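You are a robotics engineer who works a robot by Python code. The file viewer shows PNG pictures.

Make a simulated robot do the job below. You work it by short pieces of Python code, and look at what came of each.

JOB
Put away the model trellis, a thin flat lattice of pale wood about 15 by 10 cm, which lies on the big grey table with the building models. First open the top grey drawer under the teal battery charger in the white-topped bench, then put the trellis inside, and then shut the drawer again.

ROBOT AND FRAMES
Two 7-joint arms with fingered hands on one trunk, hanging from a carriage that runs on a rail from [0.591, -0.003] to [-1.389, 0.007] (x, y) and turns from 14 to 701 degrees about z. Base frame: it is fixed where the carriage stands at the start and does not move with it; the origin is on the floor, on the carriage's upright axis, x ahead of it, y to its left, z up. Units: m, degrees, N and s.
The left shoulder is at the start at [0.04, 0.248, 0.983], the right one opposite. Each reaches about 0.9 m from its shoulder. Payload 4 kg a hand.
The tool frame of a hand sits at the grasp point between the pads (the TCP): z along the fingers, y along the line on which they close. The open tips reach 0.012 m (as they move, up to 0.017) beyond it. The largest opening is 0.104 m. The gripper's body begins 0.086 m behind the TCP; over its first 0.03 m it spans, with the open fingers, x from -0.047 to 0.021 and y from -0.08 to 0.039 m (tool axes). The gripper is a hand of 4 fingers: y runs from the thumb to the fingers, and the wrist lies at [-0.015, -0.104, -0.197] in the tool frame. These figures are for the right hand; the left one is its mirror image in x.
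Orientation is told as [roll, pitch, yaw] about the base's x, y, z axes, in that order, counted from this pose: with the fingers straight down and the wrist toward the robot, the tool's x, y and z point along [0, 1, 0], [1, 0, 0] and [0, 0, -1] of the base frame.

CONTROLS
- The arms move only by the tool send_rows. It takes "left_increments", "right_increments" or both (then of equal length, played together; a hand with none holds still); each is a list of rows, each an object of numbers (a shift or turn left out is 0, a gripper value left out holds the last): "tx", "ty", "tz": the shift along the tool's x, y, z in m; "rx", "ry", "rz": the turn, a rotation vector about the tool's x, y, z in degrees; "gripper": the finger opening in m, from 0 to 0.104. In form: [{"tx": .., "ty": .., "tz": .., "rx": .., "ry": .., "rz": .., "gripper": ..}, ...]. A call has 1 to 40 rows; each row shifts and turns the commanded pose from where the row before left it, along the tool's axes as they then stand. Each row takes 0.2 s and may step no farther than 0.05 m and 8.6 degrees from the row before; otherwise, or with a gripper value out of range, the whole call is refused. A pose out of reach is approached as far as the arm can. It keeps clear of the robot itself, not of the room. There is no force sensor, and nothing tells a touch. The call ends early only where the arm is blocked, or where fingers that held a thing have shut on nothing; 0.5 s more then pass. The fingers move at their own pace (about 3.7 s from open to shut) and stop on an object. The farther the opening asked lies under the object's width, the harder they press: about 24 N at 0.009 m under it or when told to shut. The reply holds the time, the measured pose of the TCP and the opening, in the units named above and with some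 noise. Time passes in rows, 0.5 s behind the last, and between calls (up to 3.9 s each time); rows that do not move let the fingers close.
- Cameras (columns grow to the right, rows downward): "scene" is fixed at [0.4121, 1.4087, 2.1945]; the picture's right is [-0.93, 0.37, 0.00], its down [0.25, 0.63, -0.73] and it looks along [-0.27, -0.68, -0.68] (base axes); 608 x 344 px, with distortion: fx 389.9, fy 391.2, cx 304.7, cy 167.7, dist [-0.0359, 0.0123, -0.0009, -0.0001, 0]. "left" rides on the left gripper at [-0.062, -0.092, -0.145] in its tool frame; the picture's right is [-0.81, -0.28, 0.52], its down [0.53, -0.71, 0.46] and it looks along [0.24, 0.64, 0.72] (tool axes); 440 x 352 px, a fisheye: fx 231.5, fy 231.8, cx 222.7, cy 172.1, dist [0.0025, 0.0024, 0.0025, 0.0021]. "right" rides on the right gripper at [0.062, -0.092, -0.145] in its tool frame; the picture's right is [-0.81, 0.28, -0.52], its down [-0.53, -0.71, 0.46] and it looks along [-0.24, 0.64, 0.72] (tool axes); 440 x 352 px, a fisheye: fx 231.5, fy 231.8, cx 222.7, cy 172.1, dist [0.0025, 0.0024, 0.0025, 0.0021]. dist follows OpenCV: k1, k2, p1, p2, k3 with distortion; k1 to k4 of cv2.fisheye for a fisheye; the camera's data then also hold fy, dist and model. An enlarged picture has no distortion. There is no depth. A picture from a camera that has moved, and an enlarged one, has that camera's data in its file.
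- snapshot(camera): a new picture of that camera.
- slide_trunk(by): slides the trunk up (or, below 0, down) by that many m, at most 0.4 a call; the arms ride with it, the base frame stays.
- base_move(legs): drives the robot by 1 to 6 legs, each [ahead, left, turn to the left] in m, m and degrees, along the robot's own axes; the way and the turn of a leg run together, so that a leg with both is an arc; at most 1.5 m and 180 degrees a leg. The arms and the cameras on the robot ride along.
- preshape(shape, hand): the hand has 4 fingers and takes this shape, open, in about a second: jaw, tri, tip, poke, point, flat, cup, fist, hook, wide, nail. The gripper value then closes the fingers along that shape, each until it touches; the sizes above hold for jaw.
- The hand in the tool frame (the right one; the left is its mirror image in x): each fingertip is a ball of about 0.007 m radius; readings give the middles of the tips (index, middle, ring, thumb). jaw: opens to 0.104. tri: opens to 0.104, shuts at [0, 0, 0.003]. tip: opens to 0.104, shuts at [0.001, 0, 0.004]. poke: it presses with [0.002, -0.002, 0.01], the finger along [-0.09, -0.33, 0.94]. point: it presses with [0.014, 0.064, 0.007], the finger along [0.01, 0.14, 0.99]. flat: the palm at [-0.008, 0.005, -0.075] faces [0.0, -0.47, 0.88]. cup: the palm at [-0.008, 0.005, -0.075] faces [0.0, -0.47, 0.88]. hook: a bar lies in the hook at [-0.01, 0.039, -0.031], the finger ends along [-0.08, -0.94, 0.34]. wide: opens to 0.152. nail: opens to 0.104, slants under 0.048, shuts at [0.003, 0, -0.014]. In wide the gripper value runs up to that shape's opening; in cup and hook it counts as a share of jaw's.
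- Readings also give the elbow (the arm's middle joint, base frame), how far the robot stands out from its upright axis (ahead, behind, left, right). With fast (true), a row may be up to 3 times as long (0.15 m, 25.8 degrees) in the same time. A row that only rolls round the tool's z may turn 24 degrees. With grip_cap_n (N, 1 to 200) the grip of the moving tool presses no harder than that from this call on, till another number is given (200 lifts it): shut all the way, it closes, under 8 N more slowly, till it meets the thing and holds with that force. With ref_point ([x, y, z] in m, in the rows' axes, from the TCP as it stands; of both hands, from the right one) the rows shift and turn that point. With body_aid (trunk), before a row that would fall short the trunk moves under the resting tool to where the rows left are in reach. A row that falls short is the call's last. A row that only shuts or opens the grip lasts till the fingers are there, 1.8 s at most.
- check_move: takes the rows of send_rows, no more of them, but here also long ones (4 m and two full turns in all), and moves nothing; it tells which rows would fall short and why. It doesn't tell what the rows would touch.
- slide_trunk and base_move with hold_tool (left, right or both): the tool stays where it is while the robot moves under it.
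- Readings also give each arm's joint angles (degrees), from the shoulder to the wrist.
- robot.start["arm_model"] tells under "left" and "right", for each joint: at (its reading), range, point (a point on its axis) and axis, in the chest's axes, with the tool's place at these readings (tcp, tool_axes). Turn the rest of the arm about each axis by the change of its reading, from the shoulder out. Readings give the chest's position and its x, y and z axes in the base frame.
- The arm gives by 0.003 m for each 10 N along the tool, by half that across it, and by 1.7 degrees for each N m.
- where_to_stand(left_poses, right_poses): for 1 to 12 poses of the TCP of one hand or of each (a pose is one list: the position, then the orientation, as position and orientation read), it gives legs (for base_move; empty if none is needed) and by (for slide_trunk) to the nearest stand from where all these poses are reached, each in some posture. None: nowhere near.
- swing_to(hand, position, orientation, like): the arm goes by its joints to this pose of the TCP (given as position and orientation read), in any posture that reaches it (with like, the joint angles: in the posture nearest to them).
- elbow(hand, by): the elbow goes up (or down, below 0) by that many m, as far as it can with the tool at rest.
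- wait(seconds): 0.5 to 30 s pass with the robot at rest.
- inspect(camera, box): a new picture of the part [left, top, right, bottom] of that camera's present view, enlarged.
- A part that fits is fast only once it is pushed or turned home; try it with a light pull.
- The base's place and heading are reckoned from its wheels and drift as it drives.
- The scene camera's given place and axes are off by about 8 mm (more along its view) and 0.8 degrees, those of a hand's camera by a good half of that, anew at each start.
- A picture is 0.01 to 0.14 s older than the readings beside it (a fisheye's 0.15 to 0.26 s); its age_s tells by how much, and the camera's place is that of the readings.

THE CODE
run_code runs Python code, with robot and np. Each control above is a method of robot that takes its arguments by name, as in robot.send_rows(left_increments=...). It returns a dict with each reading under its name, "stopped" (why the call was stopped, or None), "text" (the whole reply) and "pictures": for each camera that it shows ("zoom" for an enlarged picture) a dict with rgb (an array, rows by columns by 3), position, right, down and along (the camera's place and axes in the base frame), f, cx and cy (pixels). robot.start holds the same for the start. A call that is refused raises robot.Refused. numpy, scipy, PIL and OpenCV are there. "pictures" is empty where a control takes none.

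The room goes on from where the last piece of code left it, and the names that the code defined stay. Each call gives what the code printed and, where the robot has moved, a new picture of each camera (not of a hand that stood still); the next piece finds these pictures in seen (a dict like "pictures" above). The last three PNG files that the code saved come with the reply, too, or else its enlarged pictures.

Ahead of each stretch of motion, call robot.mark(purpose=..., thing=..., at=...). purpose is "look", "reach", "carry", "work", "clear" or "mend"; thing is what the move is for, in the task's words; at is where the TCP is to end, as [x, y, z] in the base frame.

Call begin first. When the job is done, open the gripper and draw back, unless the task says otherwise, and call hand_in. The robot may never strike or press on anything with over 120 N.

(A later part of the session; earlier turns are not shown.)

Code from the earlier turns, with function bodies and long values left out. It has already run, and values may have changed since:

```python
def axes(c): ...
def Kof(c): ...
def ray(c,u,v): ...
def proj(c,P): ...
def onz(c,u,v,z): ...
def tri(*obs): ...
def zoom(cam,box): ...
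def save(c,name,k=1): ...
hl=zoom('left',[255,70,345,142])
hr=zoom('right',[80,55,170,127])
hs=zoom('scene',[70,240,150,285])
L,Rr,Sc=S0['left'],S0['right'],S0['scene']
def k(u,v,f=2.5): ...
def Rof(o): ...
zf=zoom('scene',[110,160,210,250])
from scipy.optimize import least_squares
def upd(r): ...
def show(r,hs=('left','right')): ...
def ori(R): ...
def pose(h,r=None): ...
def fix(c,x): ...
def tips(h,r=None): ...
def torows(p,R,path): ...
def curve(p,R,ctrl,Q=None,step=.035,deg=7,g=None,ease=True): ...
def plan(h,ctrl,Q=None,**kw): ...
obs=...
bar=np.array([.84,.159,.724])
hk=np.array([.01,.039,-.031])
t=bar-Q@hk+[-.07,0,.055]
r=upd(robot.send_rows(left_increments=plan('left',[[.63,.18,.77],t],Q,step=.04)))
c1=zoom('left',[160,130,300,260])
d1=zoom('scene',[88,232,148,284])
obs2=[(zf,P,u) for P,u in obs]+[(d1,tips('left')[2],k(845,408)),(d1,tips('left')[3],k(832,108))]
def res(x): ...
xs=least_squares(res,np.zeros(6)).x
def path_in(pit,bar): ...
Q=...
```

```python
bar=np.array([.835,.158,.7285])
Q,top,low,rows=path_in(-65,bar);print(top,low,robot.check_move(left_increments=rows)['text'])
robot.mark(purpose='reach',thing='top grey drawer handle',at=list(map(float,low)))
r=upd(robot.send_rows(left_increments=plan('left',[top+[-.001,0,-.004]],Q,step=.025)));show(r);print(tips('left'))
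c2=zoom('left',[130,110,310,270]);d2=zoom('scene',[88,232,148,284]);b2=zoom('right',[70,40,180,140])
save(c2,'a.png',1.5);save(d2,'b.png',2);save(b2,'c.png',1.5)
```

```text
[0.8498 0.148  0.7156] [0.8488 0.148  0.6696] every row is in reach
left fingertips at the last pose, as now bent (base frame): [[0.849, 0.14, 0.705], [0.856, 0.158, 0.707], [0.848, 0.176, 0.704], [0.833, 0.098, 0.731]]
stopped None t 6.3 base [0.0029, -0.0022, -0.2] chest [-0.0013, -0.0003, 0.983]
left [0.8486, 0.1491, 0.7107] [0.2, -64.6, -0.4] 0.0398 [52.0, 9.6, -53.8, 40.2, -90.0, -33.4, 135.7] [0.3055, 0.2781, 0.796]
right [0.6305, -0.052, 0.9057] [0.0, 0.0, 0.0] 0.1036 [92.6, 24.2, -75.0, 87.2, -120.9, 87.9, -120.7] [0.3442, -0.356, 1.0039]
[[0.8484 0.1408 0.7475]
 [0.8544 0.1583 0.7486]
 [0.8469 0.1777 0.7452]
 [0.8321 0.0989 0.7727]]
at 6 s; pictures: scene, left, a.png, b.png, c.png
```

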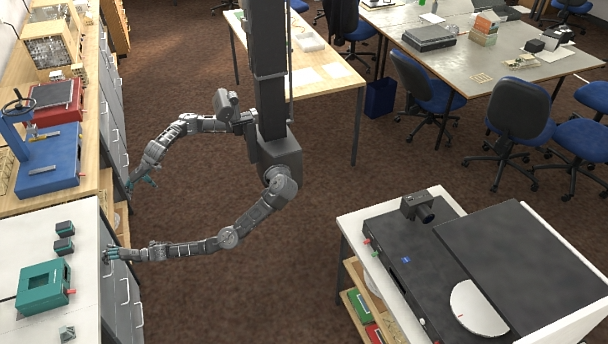

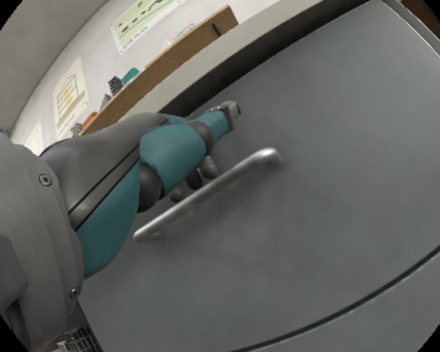

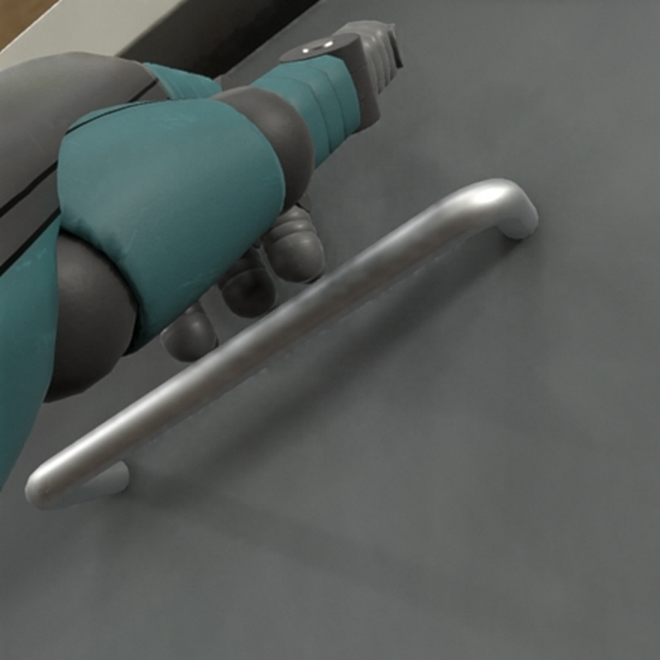

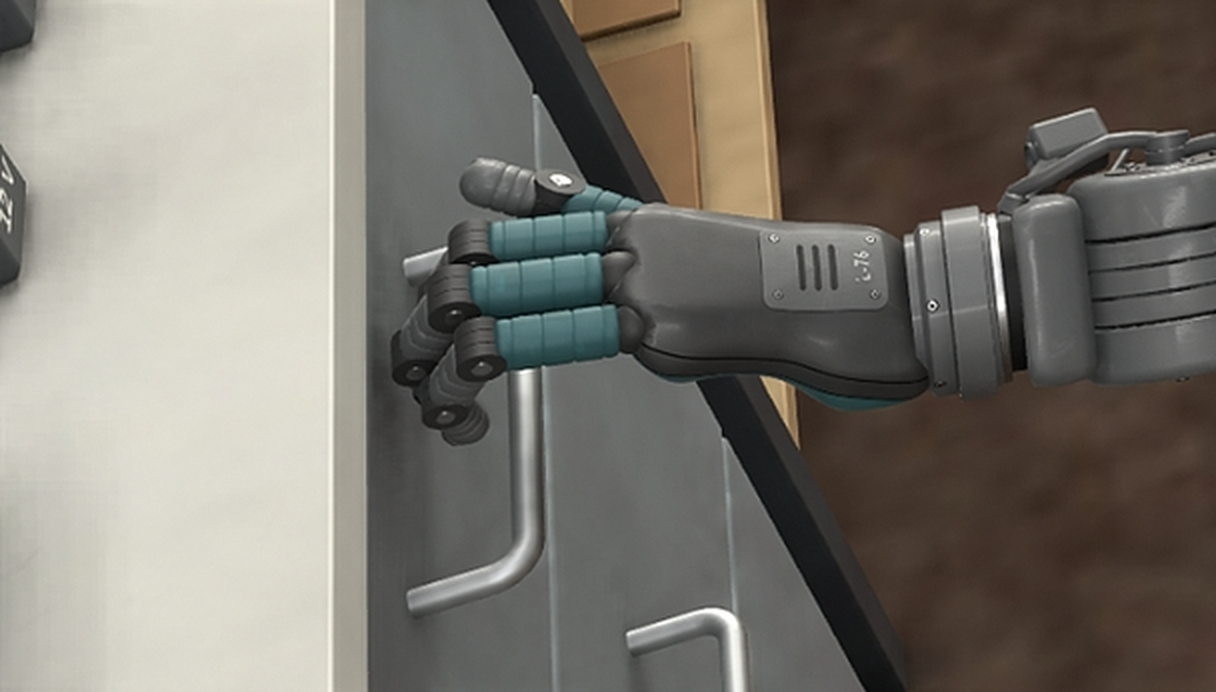

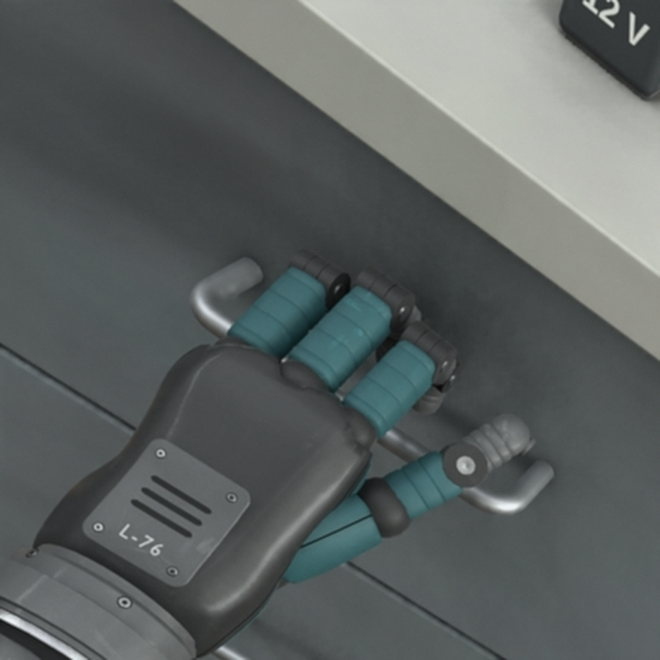

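```python
p,R=pose('left');low=p+[.0005,0,-.029]
robot.mark(purpose='work',thing='top grey drawer',at=list(map(float,low+[-.28,0,0])))
path=curve(p,R,[low],step=.014)+[(low+[-d,0,0],R,None) for d in(.005,.012,.022,.035)]
r=upd(robot.send_rows(left_increments=torows(p,R,path)));show(r);print(tips('left'),r['left_fingertips'])
d3=zoom('scene',[80,215,180,300])
```

```text
stopped None t 8.0 base [0.0028, -0.0022, -0.2] chest [-0.0011, -0.0004, 0.983]
left [0.8138, 0.1484, 0.6807] [0.2, -64.6, -0.4] 0.0398 [45.1, 13.3, -52.9, 49.7, -88.2, -36.0, 131.1] [0.2782, 0.3007, 0.7698]
right [0.6307, -0.0522, 0.9057] [0.0, 0.0, 0.0] 0.1036 [92.6, 24.2, -75.0, 87.2, -120.9, 87.9, -120.7] [0.3442, -0.356, 1.0039]
[[0.8133 0.1407 0.7192]
 [0.8196 0.1576 0.7186]
 [0.813  0.1759 0.7162]
 [0.7973 0.0982 0.7427]] [[-0.0076, 0.0346, -0.017], [0.0093, 0.0367, -0.0111], [0.0276, 0.0317, -0.016], [-0.0502, 0.0491, -0.0414]]
at 8 s; pictures: scene, left, 031_zoom.png
```

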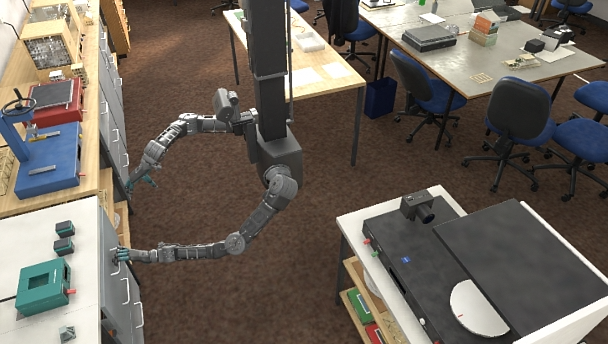

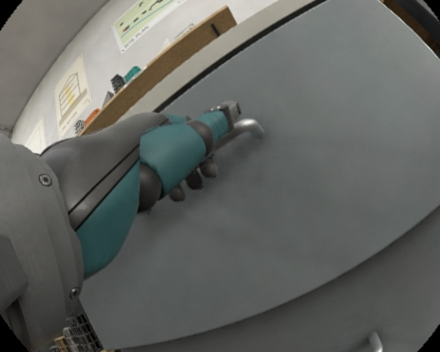

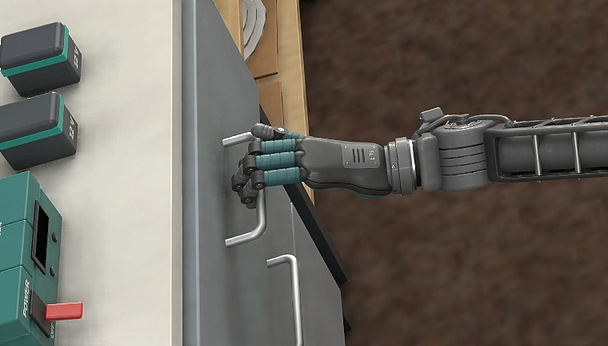

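```python
p,R=pose('left')
rows=plan('left',[p+[-.24,0,0]],step=.022);print(robot.check_move(left_increments=rows)['text'])
r=upd(robot.send_rows(left_increments=rows));show(r);print(tips('left'),r['left_fingertips'])
d4=zoom('scene',[60,170,260,344]);P4=robot.snapshot(camera='right')['pictures']['right'];save(d4,'a.png',2.5);save(P4,'b.png',2.5)
```

```text
every row is in reach
left fingertips at the last pose, as now bent (base frame): [[0.574, 0.139, 0.719], [0.582, 0.157, 0.719], [0.574, 0.175, 0.716], [0.559, 0.097, 0.743]]
stopped None t 11.2 base [0.0029, -0.0022, -0.2] chest [-0.0007, -0.0, 0.9828]
left [0.5766, 0.1496, 0.6822] [-0.2, -64.5, 0.1] 0.0399 [10.8, 35.4, -48.3, 107.5, -76.1, -50.7, 103.3] [0.1142, 0.4196, 0.7151]
right [0.6312, -0.0518, 0.9059] [0.0, 0.0, 0.0] 0.1036 [92.6, 24.2, -75.0, 87.1, -120.9, 87.9, -120.7] [0.3442, -0.356, 1.0039]
[[0.5752 0.1418 0.7191]
 [0.5824 0.1589 0.7201]
 [0.5751 0.178  0.7172]
 [0.5603 0.0995 0.7444]] [[-0.0079, 0.0327, -0.0171], [0.0093, 0.0367, -0.0111], [0.0283, 0.031, -0.0165], [-0.0502, 0.0491, -0.0414]]
at 11 s; pictures: scene, left, a.png, b.png
```

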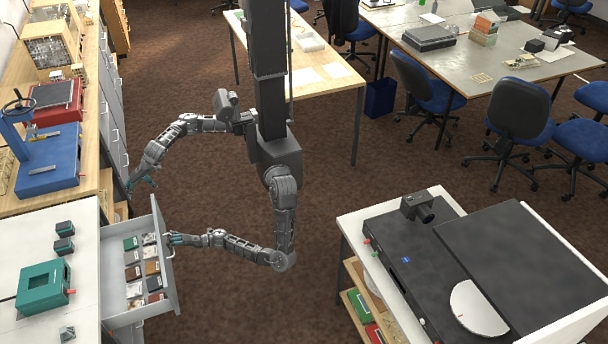

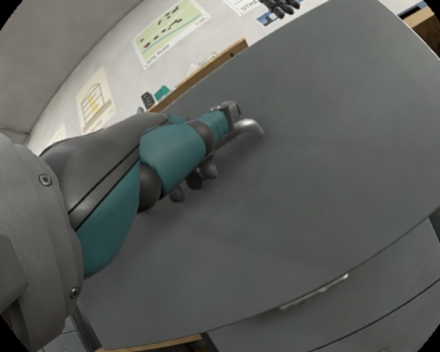

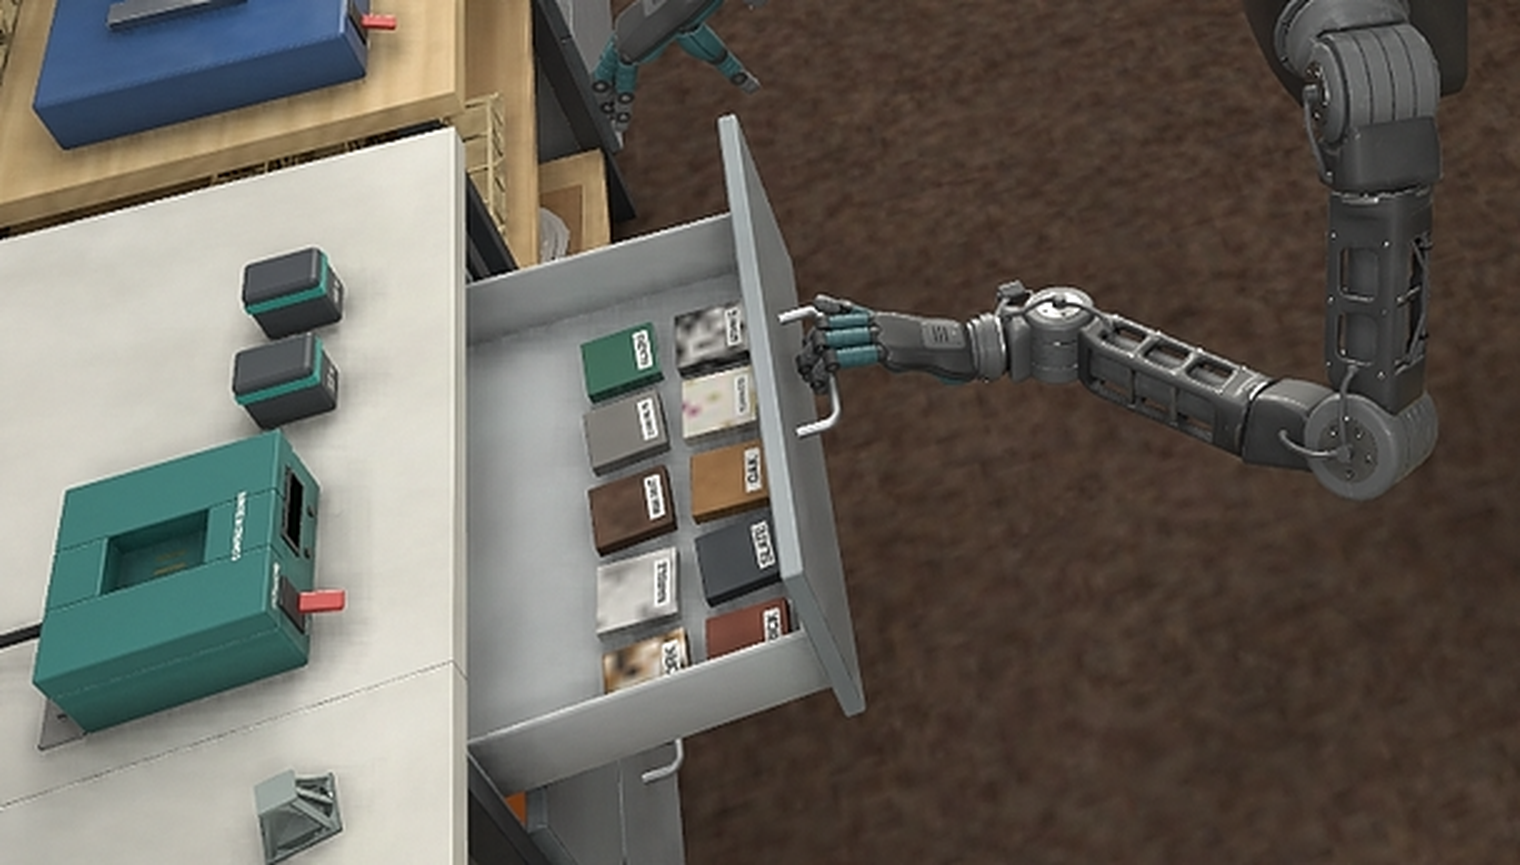

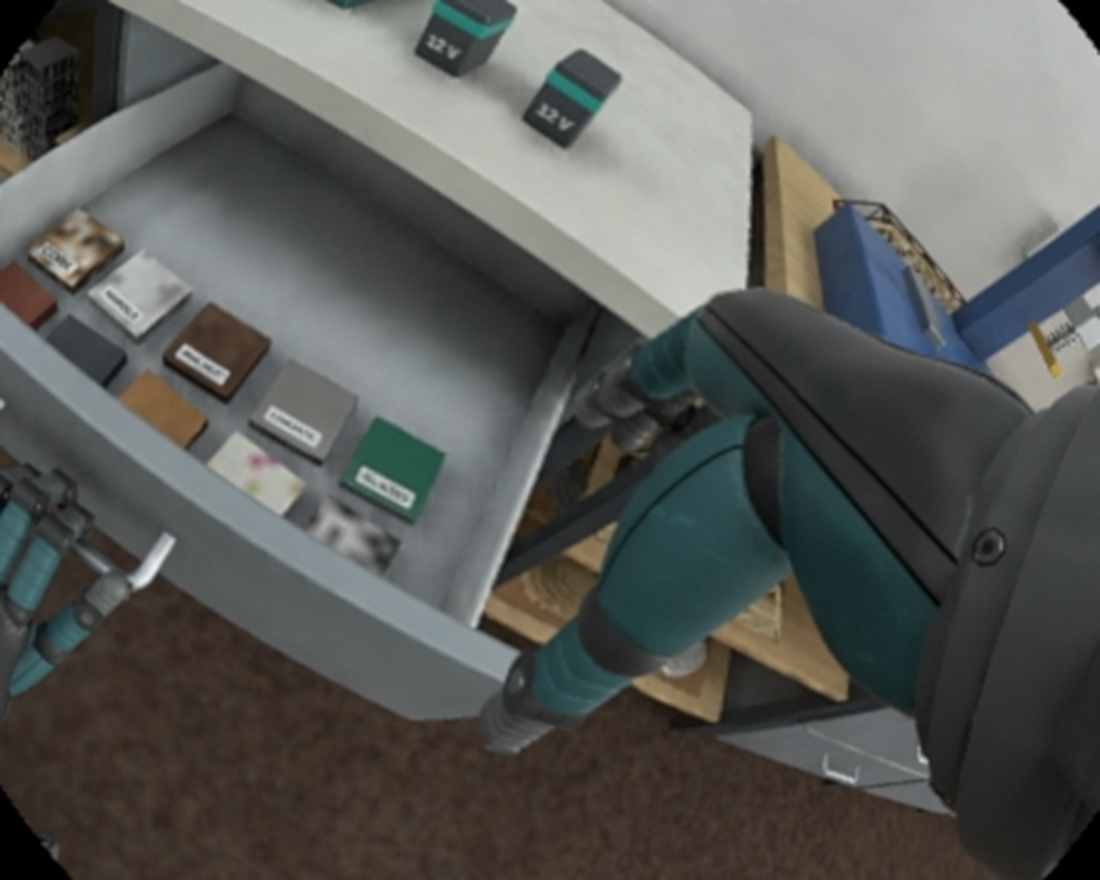

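```python
D=fix(d4,xs)
for n,a,b in[('green back-left',(591,393),(377,418)),('green back-right',(581,344),(445,455)),('green front-right',(652,323),(415,518)),('walnut bl',(598,544),(211,303)),('walnut br',(587,491),(270,339)),('marble bl',(599,629),(142,251)),('handleB',(781,318),(170,538))]:
    print(n,tri((D,*k(*a)),(P4,*k(*b))))
def onpl(c,u,v,ax,val):
    o,d=ray(c,u,v);return o+d*(val-o[ax])/d[ax]
for z in(.59,.6,.61,.62): print(z,onz(P4,*k(232,113),z),onz(P4,*k(563,328),z))
print('front',[onpl(D,*k(*p),0,.6) for p in[(734,115),(802,574),(865,710)]])
print('side',[onpl(D,*k(*p),0,.618) for p in[(728,213),(800,632),(829,686)]])
```

```text
green back-left (array([0.8011, 0.0284, 0.6385]), [0.0041, 0.0041])
green back-right (array([ 0.8063, -0.0373,  0.6397]), [0.0035, 0.0035])
green front-right (array([ 0.7393, -0.0391,  0.6392]), [0.0046, 0.0046])
walnut bl (array([0.8045, 0.2084, 0.6379]), [0.0044, 0.0044])
walnut br (array([0.8103, 0.1445, 0.6366]), [0.0033, 0.0033])
marble bl (array([0.808 , 0.299 , 0.6377]), [0.0039, 0.0039])
handleB (array([0.6034, 0.0876, 0.73  ]), [0.003, 0.003])
0.59 [1.0988 0.4322 0.59  ] [ 1.098  -0.0995  0.59  ]
0.6 [1.0866 0.4231 0.6   ] [ 1.0859 -0.097   0.6   ]
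0.61 [1.0745 0.414  0.61  ] [ 1.0738 -0.0946  0.61  ]
0.62 [1.0623 0.4049 0.62  ] [ 1.0616 -0.0922  0.62  ]
front [array([ 0.6   , -0.0992,  0.8303]), array([0.6   , 0.4605, 0.8484]), array([0.6   , 0.4491, 0.6096])]
side [array([0.618 , 0.0362, 0.8344]), array([0.618 , 0.465 , 0.7795]), array([0.618 , 0.4514, 0.6684])]
at 11 s; pictures: none, as the robot has not moved
```

```python
p,R=pose('left');robot.mark(purpose='work',thing='top grey drawer',at=list(map(float,p+[-.09,0,0])))
for i in range(3):
    p,R=pose('left')
    r=upd(robot.send_rows(left_increments=plan('left',[p+[-.03,0,0]],step=.016,ease=False)))
    lag=r['left_position'][0]-(p[0]-.03);df=np.linalg.norm(np.array(r['left_fingertips'][0])-[-.008,.033,-.0165])
    print(r['stopped'],r['left_position'],r['left_orientation'],lag,df,r['left_fingertips'])
    if r['stopped'] or lag>.003 or df>.004:break
show(r)
d5=zoom('scene',[60,170,260,344]);P5=robot.snapshot(camera='right')['pictures']['right'];save(d5,'a.png',2.5);save(P5,'b.png',2.5)
```

```text
None [0.5451, 0.1481, 0.6814] [-0.1, -64.5, -0.1] -0.0014999999999999458 0.0006782329983125273 [[-0.0079, 0.0327, -0.0171], [0.0093, 0.0367, -0.0111], [0.0283, 0.031, -0.0165], [-0.0502, 0.0491, -0.0414]]
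None [0.5161, 0.1476, 0.6823] [-0.2, -64.5, -0.1] 0.0010000000000000009 0.0006782329983125273 [[-0.0079, 0.0327, -0.0171], [0.0093, 0.0367, -0.0111], [0.0283, 0.031, -0.0165], [-0.0502, 0.0491, -0.0414]]
None [0.4877, 0.1465, 0.6794] [-0.2, -64.8, 0.1] 0.0016000000000000458 0.0005196152422706651 [[-0.0077, 0.0333, -0.0162], [0.0093, 0.0367, -0.0111], [0.0281, 0.0318, -0.0145], [-0.0502, 0.0491, -0.0414]]
stopped None t 13.9 base [0.0028, -0.0022, -0.2] chest [0.0011, -0.0002, 0.9815]
left [0.4877, 0.1465, 0.6794] [-0.2, -64.8, 0.1] 0.0399 [0.3, 41.5, -50.9, 119.5, -81.5, -58.4, 102.8] [0.0612, 0.4479, 0.7237]
right [0.63, -0.0514, 0.9087] [0.0, 0.0, 0.0] 0.1036 [92.7, 24.2, -75.0, 87.1, -120.9, 88.0, -120.8] [0.3472, -0.3566, 1.004]
at 14 s; pictures: scene, left, a.png, b.png
```

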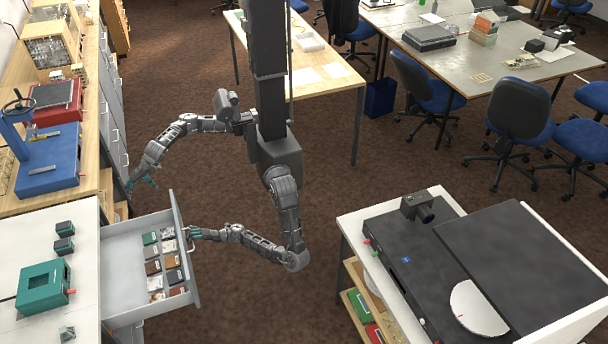

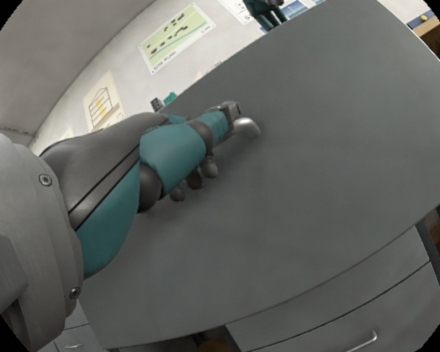

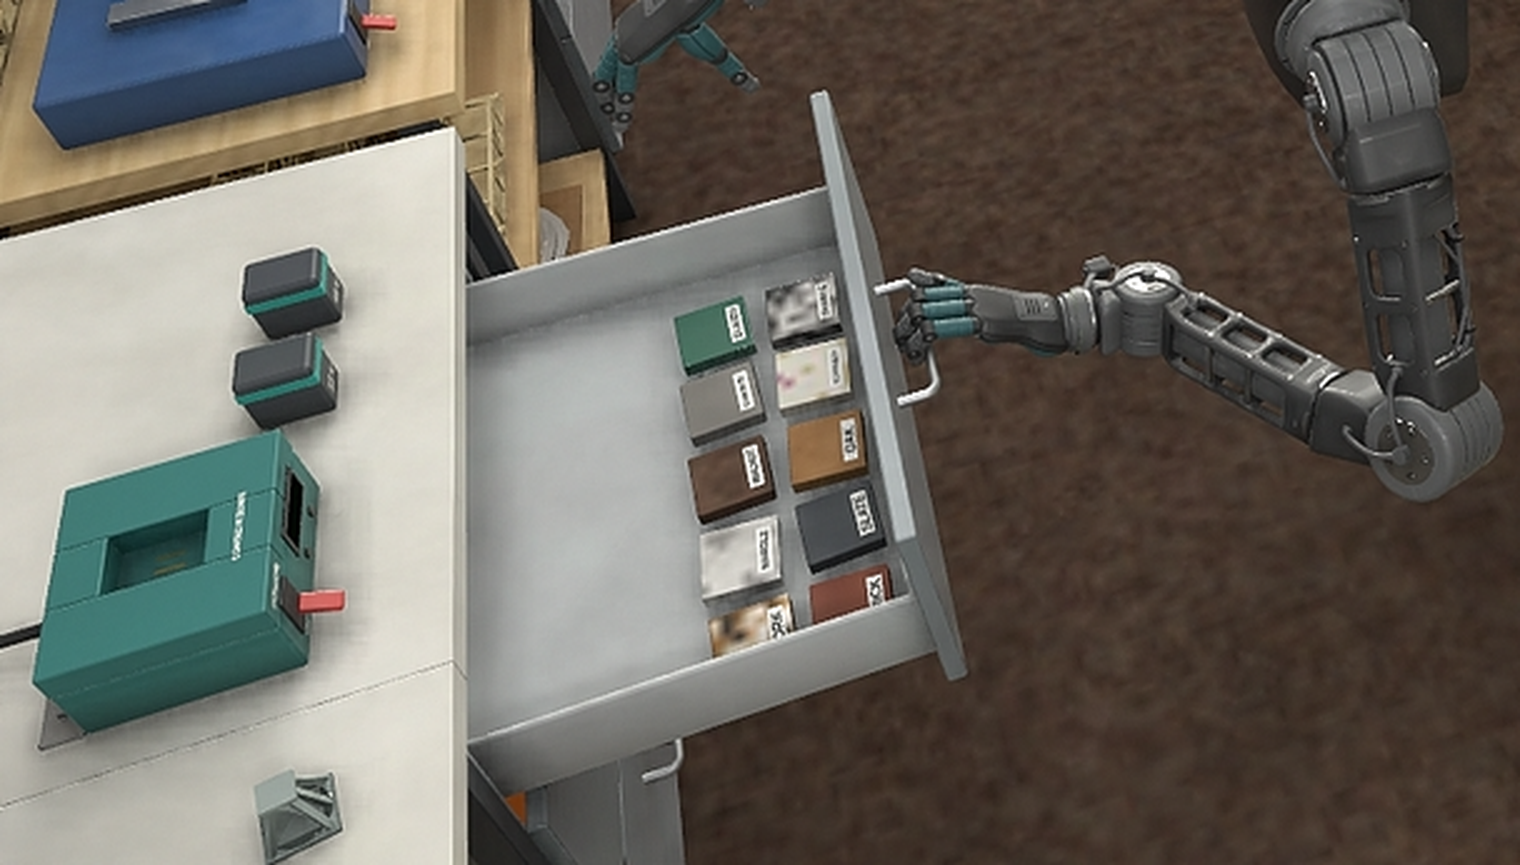

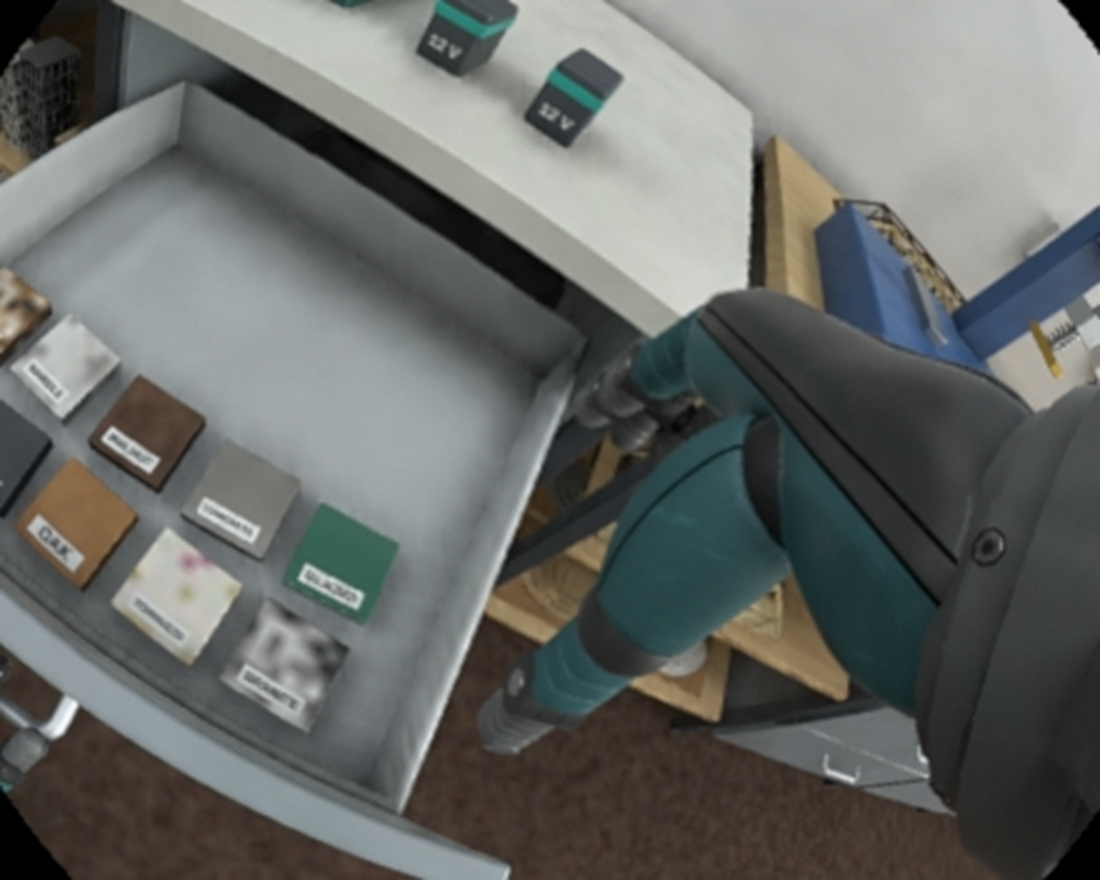

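```python
r5=r
F=fix(Sc,xs)
print('chair',onz(F,*k(1258,410),.1),[onz(F,*k(1300,195),z) for z in(.85,.9,.95,1)])
p,R=pose('left');up=p+[.002,0,.036];goal=np.array([.40,.24,.82]);Q=Rof([0,0,-19])
path=curve(p,R,[p+[.003,0,.005],up],step=.013,ease=False)+curve(up,R,[up+[-.05,0,.03],goal],Q,step=.035,deg=7.5)
rows=torows(p,R,path);c=robot.check_move(left_increments=rows)['text'];print(c)
if c.startswith('every'):
    robot.mark(purpose='clear',thing='top grey drawer handle',at=[.40,.24,1.12])
    r=upd(robot.send_rows(left_increments=rows));show(r)
    if not r['stopped']:
        r=upd(robot.slide_trunk(by=.30));show(r)
```

```text
chair [-1.9827 -0.1899  0.1   ] [array([-1.8979, -0.2866,  0.85  ]), array([-1.8119, -0.2236,  0.9   ]), array([-1.7259, -0.1606,  0.95  ]), array([-1.6399, -0.0975,  1.    ])]
left hand would fall short: row 8, 9, 10, 11, 12, 13, 14, 15 (row 8: joint 4 at its end (1 is at the shoulder); short by 0.019 m and 7.0 degrees; another posture of the arm reaches the last pose; with body_aid the robot looks for a place from which the rows are in reach)
left fingertips at the last pose, as now bent (base frame): [[0.426, 0.222, 0.837], [0.436, 0.238, 0.831], [0.437, 0.257, 0.836], [0.427, 0.177, 0.862]]
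at 14 s; pictures: scene
```

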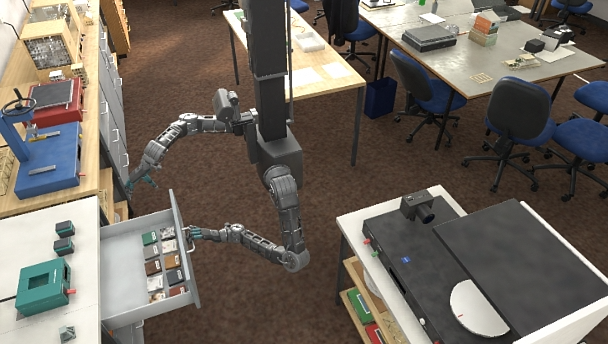

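```python
p,R=pose('left');up=p+[.002,0,.032]
path=curve(p,R,[p+[.003,0,.005],up],step=.013,ease=False)+[(up+[-.008,0,.012],R,None),(up+[-.02,0,.018],R,None)]
rows=torows(p,R,path);c=robot.check_move(left_increments=rows)['text'];print(c)
if c.startswith('every'):
    robot.mark(purpose='clear',thing='top grey drawer handle',at=[.47,.147,1.03])
    r=upd(robot.send_rows(left_increments=rows));show(r)
    if not r['stopped']:
        r=upd(robot.slide_trunk(by=.30));show(r)
        rows=plan('left',[[.52,.24,1.07]],Rof([0,0,-19]),step=.035,deg=8);print(robot.check_move(left_increments=rows)['text'])
```

```text
every row is in reach
left fingertips at the last pose, as now bent (base frame): [[0.466, 0.139, 0.767], [0.474, 0.157, 0.768], [0.467, 0.175, 0.765], [0.451, 0.097, 0.792]]
stopped None t 15.2 base [0.0029, -0.0022, -0.2] chest [0.0002, 0.0005, 0.9842]
left [0.4683, 0.1488, 0.7306] [-0.2, -64.9, 0.1] 0.0399 [-1.8, 44.2, -48.4, 129.7, -76.3, -59.3, 94.5] [0.0543, 0.4559, 0.7336]
right [0.63, -0.0516, 0.9057] [0.0, 0.0, 0.0] 0.1036 [92.7, 24.2, -75.0, 87.1, -120.8, 88.0, -120.8] [0.3472, -0.3566, 1.004]
stopped None t 19.4 base [0.0029, -0.0022, -0.2] chest [-0.0005, 0.0002, 1.2833]
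left [0.4685, 0.1461, 1.0306] [-0.2, -64.9, 0.1] 0.0399 [-1.3, 44.5, -48.9, 129.5, -76.2, -59.7, 94.7] [0.0543, 0.4617, 1.0317]
right [0.6301, -0.0518, 1.2054] [0.0, 0.0, 0.0] 0.1036 [92.7, 24.2, -75.0, 87.1, -120.9, 87.9, -120.7] [0.3479, -0.3537, 1.3044]
every row is in reach
left fingertips at the last pose, as now bent (base frame): [[0.548, 0.223, 1.087], [0.558, 0.239, 1.08], [0.558, 0.258, 1.086], [0.55, 0.178, 1.111]]
at 19 s; pictures: scene, right, left
```

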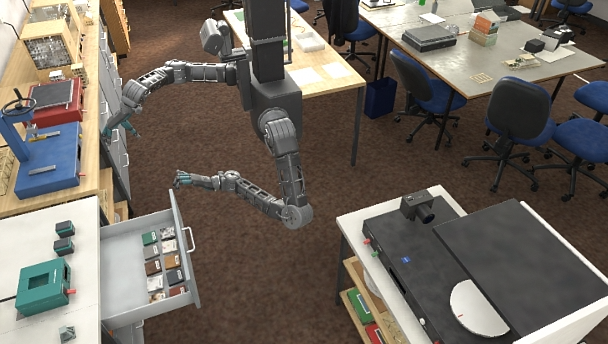

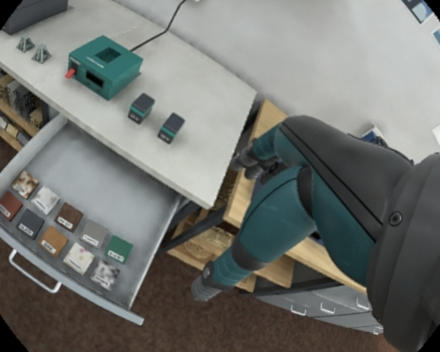

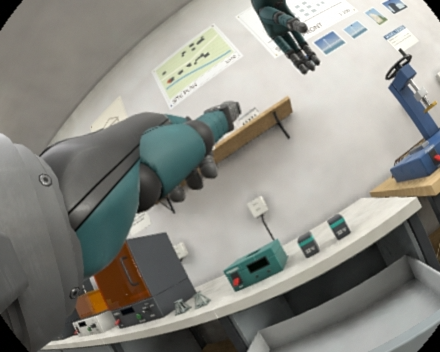

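```python
P6=seen['right'];e6=zoom('right',[0,140,160,300]);save(e6,'e6.png',2.5)
robot.mark(purpose='reach',thing='model trellis',at=[-1.80,-.53,.76])
r=upd(robot.send_rows(left_increments=rows));show(r)
h=np.radians(-155.2);d=np.array([-1.33,.007])
r=upd(robot.base_move(legs=[[0,0,-155],[float(d@[np.cos(h),np.sin(h)]),float(d@[-np.sin(h),np.cos(h)]),0]]));show(r);print(r['text'])
```

```text
stopped None t 22.1 base [0.0029, -0.0022, -0.2] chest [-0.0006, 0.0002, 1.2833]
left [0.5181, 0.2412, 1.0717] [0.1, 0.2, -18.9] 0.0399 [43.2, 60.4, -38.8, 120.9, 57.7, -75.2, 28.9] [0.181, 0.5224, 1.1735]
right [0.6297, -0.0508, 1.2069] [0.0, 0.0, 0.0] 0.1036 [92.7, 24.2, -75.0, 87.1, -120.8, 87.9, -120.8] [0.3479, -0.3537, 1.3044]
stopped None t 35.2 base [-1.324, 0.006, -148.7] chest [-1.3246, 0.0054, 1.2827]
left [-1.6444, -0.4684, 1.0707] [0.2, 0.1, -167.8] 0.0399 [43.1, 60.4, -38.7, 120.9, 57.5, -75.1, 29.0] [-1.2058, -0.5317, 1.1696]
right [-1.8903, -0.2755, 1.2067] [0.0, 0.0, -148.9] 0.1036 [92.7, 24.2, -75.0, 87.1, -120.8, 87.9, -120.8] [-1.805, 0.1321, 1.3052]
time_s: 35.2
left_position: [-1.6444, -0.4684, 1.0707]
left_orientation: [0.2, 0.1, -167.8]
left_grip_width: 0.0399
left_shape: hook
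left_fingertips: [[-0.0083, 0.0336, -0.0176], [0.0093, 0.0367, -0.0111], [0.0276, 0.0314, -0.0153], [-0.0502, 0.0491, -0.0414]]
left_joint angles: [43.1, 60.4, -38.7, 120.9, 57.5, -75.1, 29.0]
left_elbow: [-1.2058, -0.5317, 1.1696]
right_position: [-1.8903, -0.2755, 1.2067]
right_orientation: [0.0, 0.0, -148.9]
right_grip_width: 0.1036
right_shape: jaw
right_fingertips: [[0.0062, 0.0577, 0.0031], [-0.0115, 0.0594, 0.0039], [-0.0277, 0.0585, -0.0003], [-0.0004, -0.059, 0.0014]]
right_joint angles: [92.7, 24.2, -75.0, 87.1, -120.8, 87.9, -120.8]
right_elbow: [-1.805, 0.1321, 1.3052]
trunk travel left (down, up): [-0.405, 0.358]
robot x, y, heading: [-1.324, 0.006, -148.7]
stands out: [0.706, 0.094, 0.603, 0.43]
chest position: [-1.3246, 0.0054, 1.2827]
chest axes: [[-0.8563, -0.5165, 0.0001], [0.5165, -0.8563, -0.0001], [0.0001, 0.0, 1.0]]
at 35 s; pictures: scene, right, left, e6.png
```

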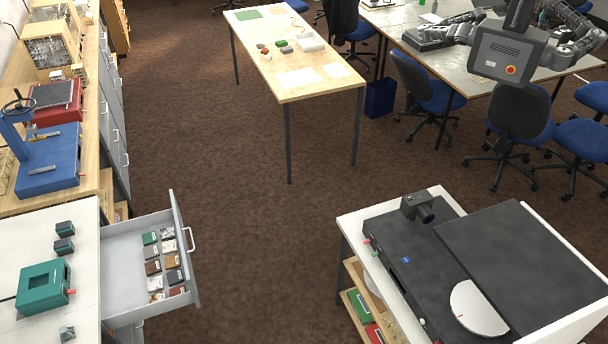

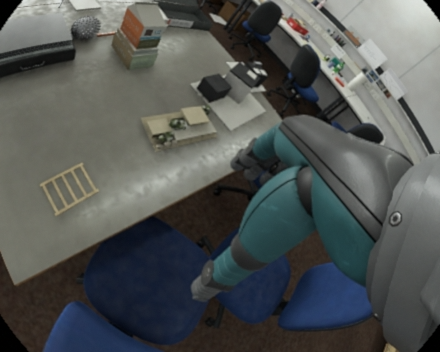

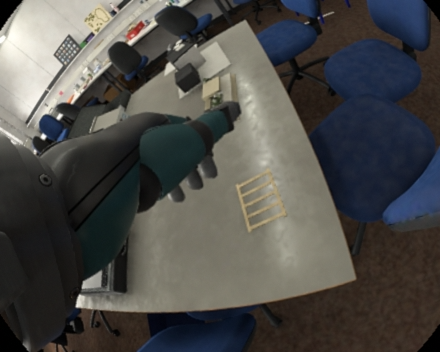

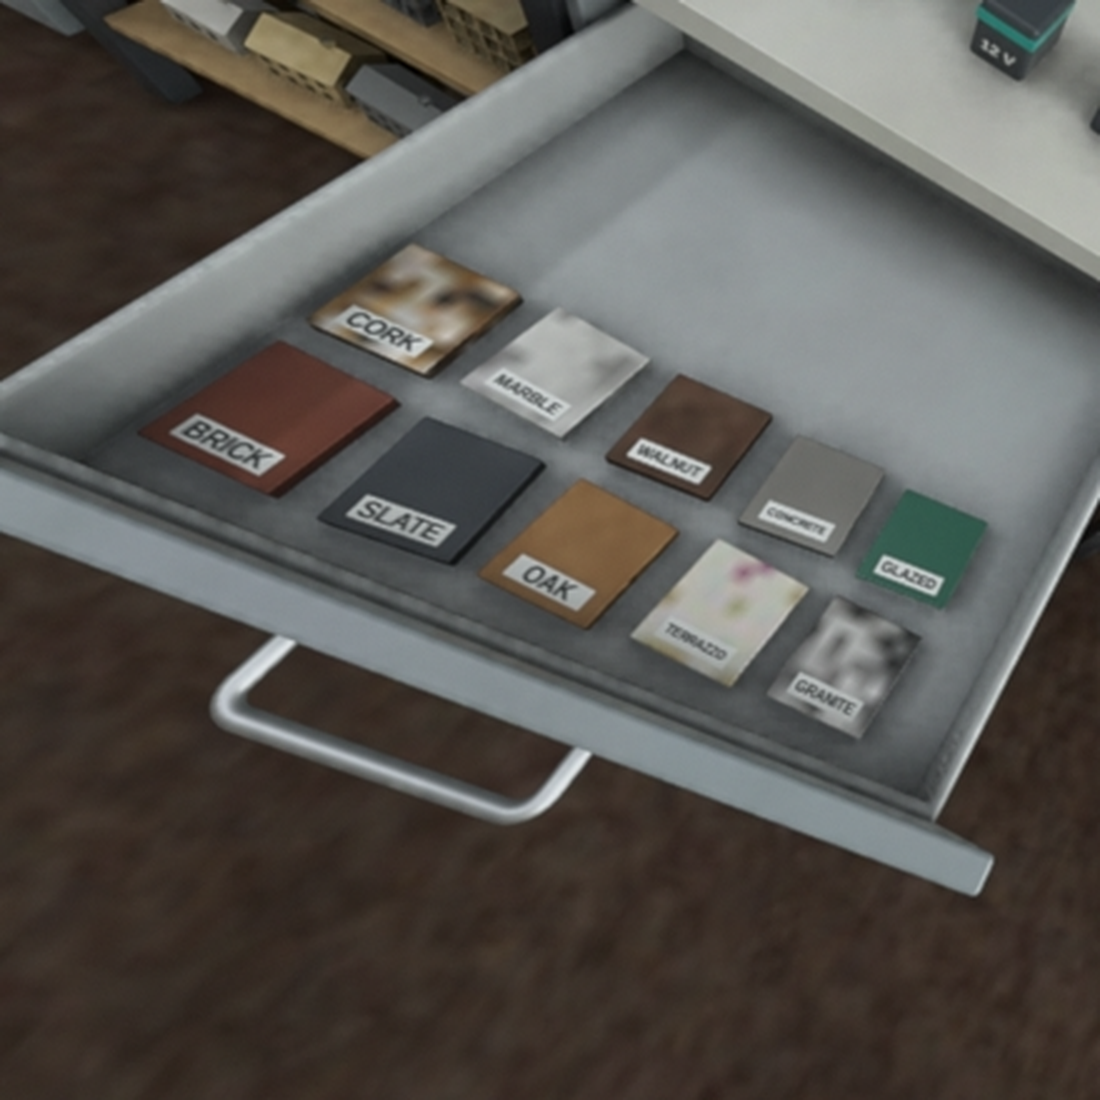

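```python
r7=r;P7=dict(seen)
tl=zoom('left',[222,161,302,241]);tr=zoom('right',[30,149,110,229]);save(tl,'a.png',2.5);save(tr,'b.png',2.5)
```

```text
at 35 s; pictures: a.png, b.png
```

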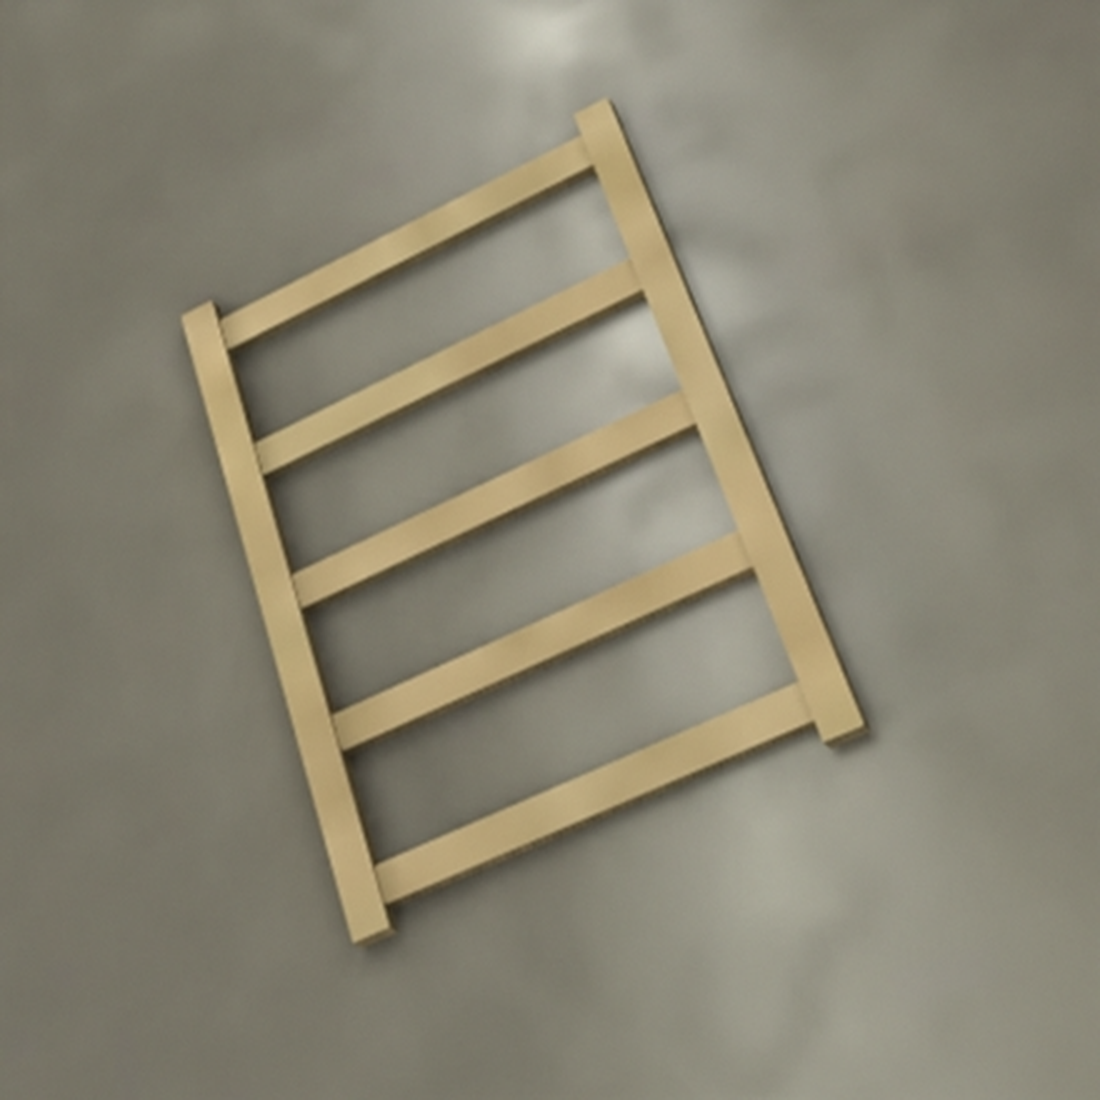

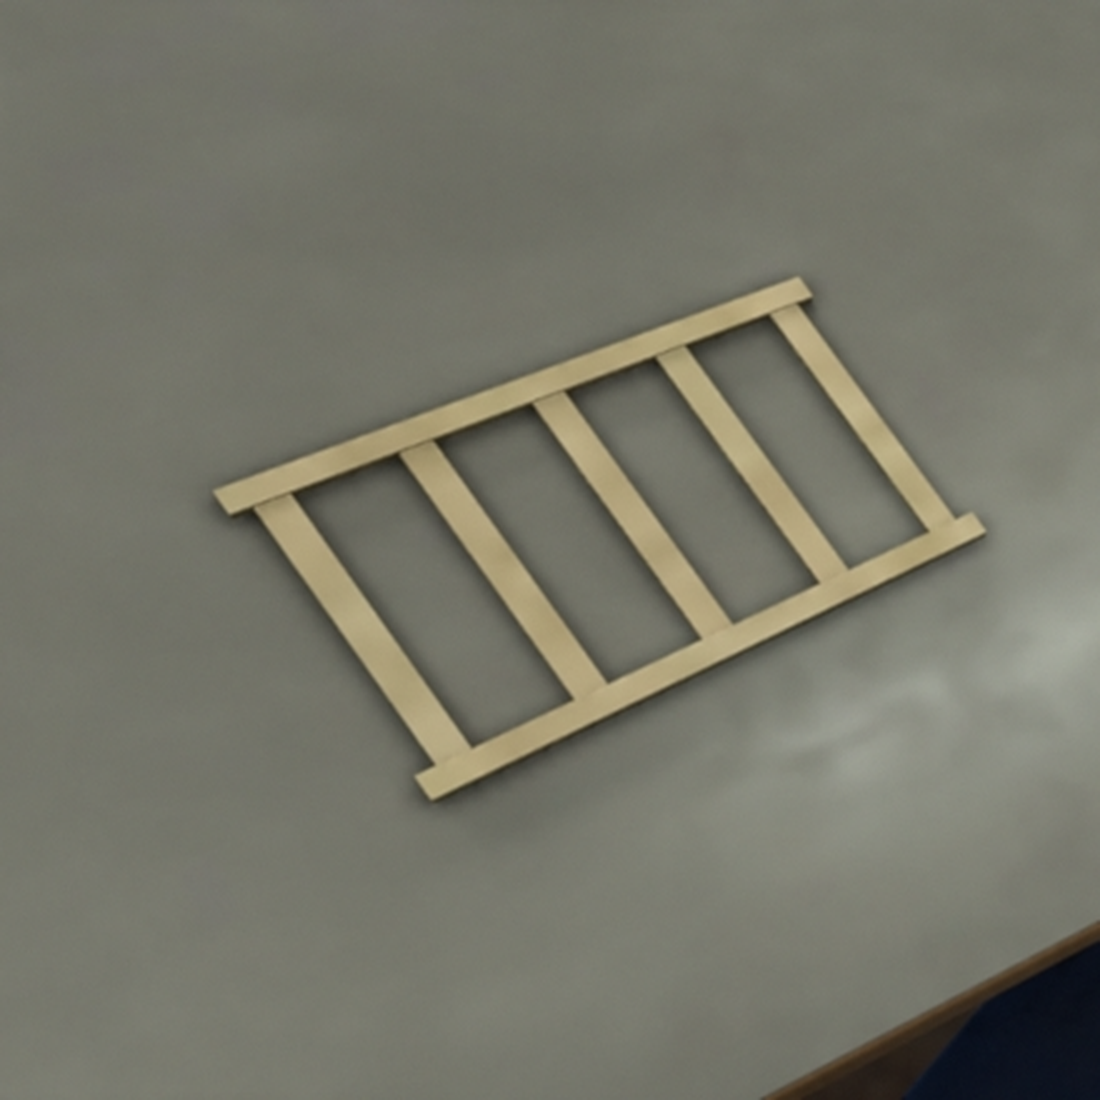

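```python
cl=[(354,941),(181,316),(607,97),(866,724)];cr=[(213,490),(798,276),(986,530),(432,799)]
C=[tri((tl,*k(*a)),(tr,*k(*b))) for a,b in zip(cl,cr)];print(C)
C=np.array([c[0] for c in C]);print(C.mean(0),np.linalg.norm(C-np.roll(C,1,0),axis=1))
for z in(.745,.755,.765):
  for c,pp in((tl,cl),(tr,cr)):
    P=np.array([onz(c,*k(*a),z) for a in pp]);u=P[1]+P[2]-P[0]-P[3];print(z,P.mean(0),np.linalg.norm(P-np.roll(P,1,0),axis=1),np.degrees(np.arctan2(u[1],u[0])))
z=C[:,2].mean();P=np.array([onz(tl,*k(*a),z) for a in cl]);u=P[1]+P[2]-P[0]-P[3];u/=np.linalg.norm(u);v=np.cross([0,0,1],u)
for a in[(582,136),(594,166),(631,259),(644,291),(683,392),(697,426),(739,531),(754,568),(799,681),(814,720),(826,741),(293,574),(302,608)]:
    d=onz(tl,*k(*a),z)-P.mean(0);print(a,round(d@u,4),round(d@v,4))
print('corner',tri((P7['left'],356,279),(P7['right'],16,284)))
```

```text
[(array([-1.7779, -0.6156,  0.6687]), [0.0004, 0.0004]), (array([-1.9345, -0.6316,  0.6707]), [0.0003, 0.0003]), (array([-1.9455, -0.5202,  0.6724]), [0.0, 0.0]), (array([-1.7891, -0.5037,  0.6706]), [0.0001, 0.0001])]
[-1.8617 -0.5678  0.6706] [0.1125 0.1574 0.1119 0.1573]
0.745 [-1.8216 -0.5435  0.745 ] [0.0969 0.1366 0.0966 0.1369] -173.90157884548307
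0.745 [-1.8529 -0.5363  0.745 ] [0.0989 0.1403 0.0989 0.1405] -173.78836173693878
0.755 [-1.8162 -0.5402  0.755 ] [0.0949 0.1337 0.0946 0.134 ] -173.90157884548302
0.755 [-1.8517 -0.5321  0.755 ] [0.0972 0.138  0.0972 0.1382] -173.78836173693875
0.765 [-1.8108 -0.5369  0.765 ] [0.0928 0.1308 0.0925 0.1311] -173.90157884548304
0.765 [-1.8505 -0.5279  0.765 ] [0.0956 0.1357 0.0956 0.1359] -173.78836173693873
(582, 136) 0.0729 -0.0475
(594, 166) 0.0642 -0.0475
(631, 259) 0.0381 -0.0475
(644, 291) 0.0294 -0.0475
(683, 392) 0.003 -0.0472
(697, 426) -0.0057 -0.0473
(739, 531) -0.0314 -0.0473
(754, 568) -0.0401 -0.0473
(799, 681) -0.0659 -0.0473
(814, 720) -0.0744 -0.0472
(826, 741) -0.0793 -0.0478
(293, 574) 0.0036 0.0469
(302, 608) -0.0049 0.0471
corner (array([-1.5893, -0.3856,  0.6485]), [0.0029, 0.0029])
at 35 s; pictures: none, as the robot has not moved
```

```python
Qg=Rof([0,0,-173.9])
rows=plan('left',[[-1.79,-.555,.86]],Qg,step=.04,g=.03);c=robot.check_move(left_increments=rows)['text'];print(c)
if c.startswith('every'):
    robot.mark(purpose='reach',thing='model trellis',at=[-1.855,-.565,.68])
    r=upd(robot.preshape(shape='nail',hand='left'))
    r=upd(robot.send_rows(left_increments=rows));show(r);print(r['left_fingertips'])
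    r=upd(robot.snapshot(camera='left'));print(r.get('left_fingertips'),r.get('left_grip_width'));c=r['pictures']['left'];uv=proj(c,C);print(uv)
    m=uv.mean(0);t8=zoom('left',[m[0]-65,m[1]-65,m[0]+65,m[1]+65]);save(t8,'a.png',2.5)
    c=robot.snapshot(camera='right')['pictures']['right'];m=proj(c,pose('left')[0])[0];print(m)
    u8=zoom('right',[max(0,m[0]-45),m[1]-45,m[0]+45,m[1]+45]);save(u8,'b.png',2.5)
```

```text
every row is in reach
left fingertips at the last pose, as now bent (base frame): [[-1.823, -0.55, 0.877], [-1.826, -0.569, 0.87], [-1.818, -0.586, 0.876], [-1.844, -0.51, 0.902]]
stopped None t 38.4 base [-1.3242, 0.006, -148.7] chest [-1.3248, 0.0053, 1.2827]
left [-1.7904, -0.5566, 0.8617] [-0.3, -0.1, -173.9] 0.0295 [46.9, 31.2, -48.5, 63.4, 56.0, -49.3, -6.7] [-1.3466, -0.4698, 1.1001]
right [-1.8906, -0.2756, 1.2068] [0.0, 0.0, -148.9] 0.1036 [92.7, 24.2, -75.0, 87.1, -120.8, 88.0, -120.8] [-1.805, 0.1321, 1.3052]
[[-0.0018, 0.0218, -0.0131], [0.009, -0.0038, -0.0468], [0.0253, -0.0072, -0.0548], [-0.0014, -0.0225, -0.0149]]
None None
[[255.5169 276.2233]
 [226.3433 196.8122]
 [277.8996 164.3669]
 [321.697  241.9572]]
[ 39.3742 168.6836]
at 38 s; pictures: scene, left, a.png, b.png
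```

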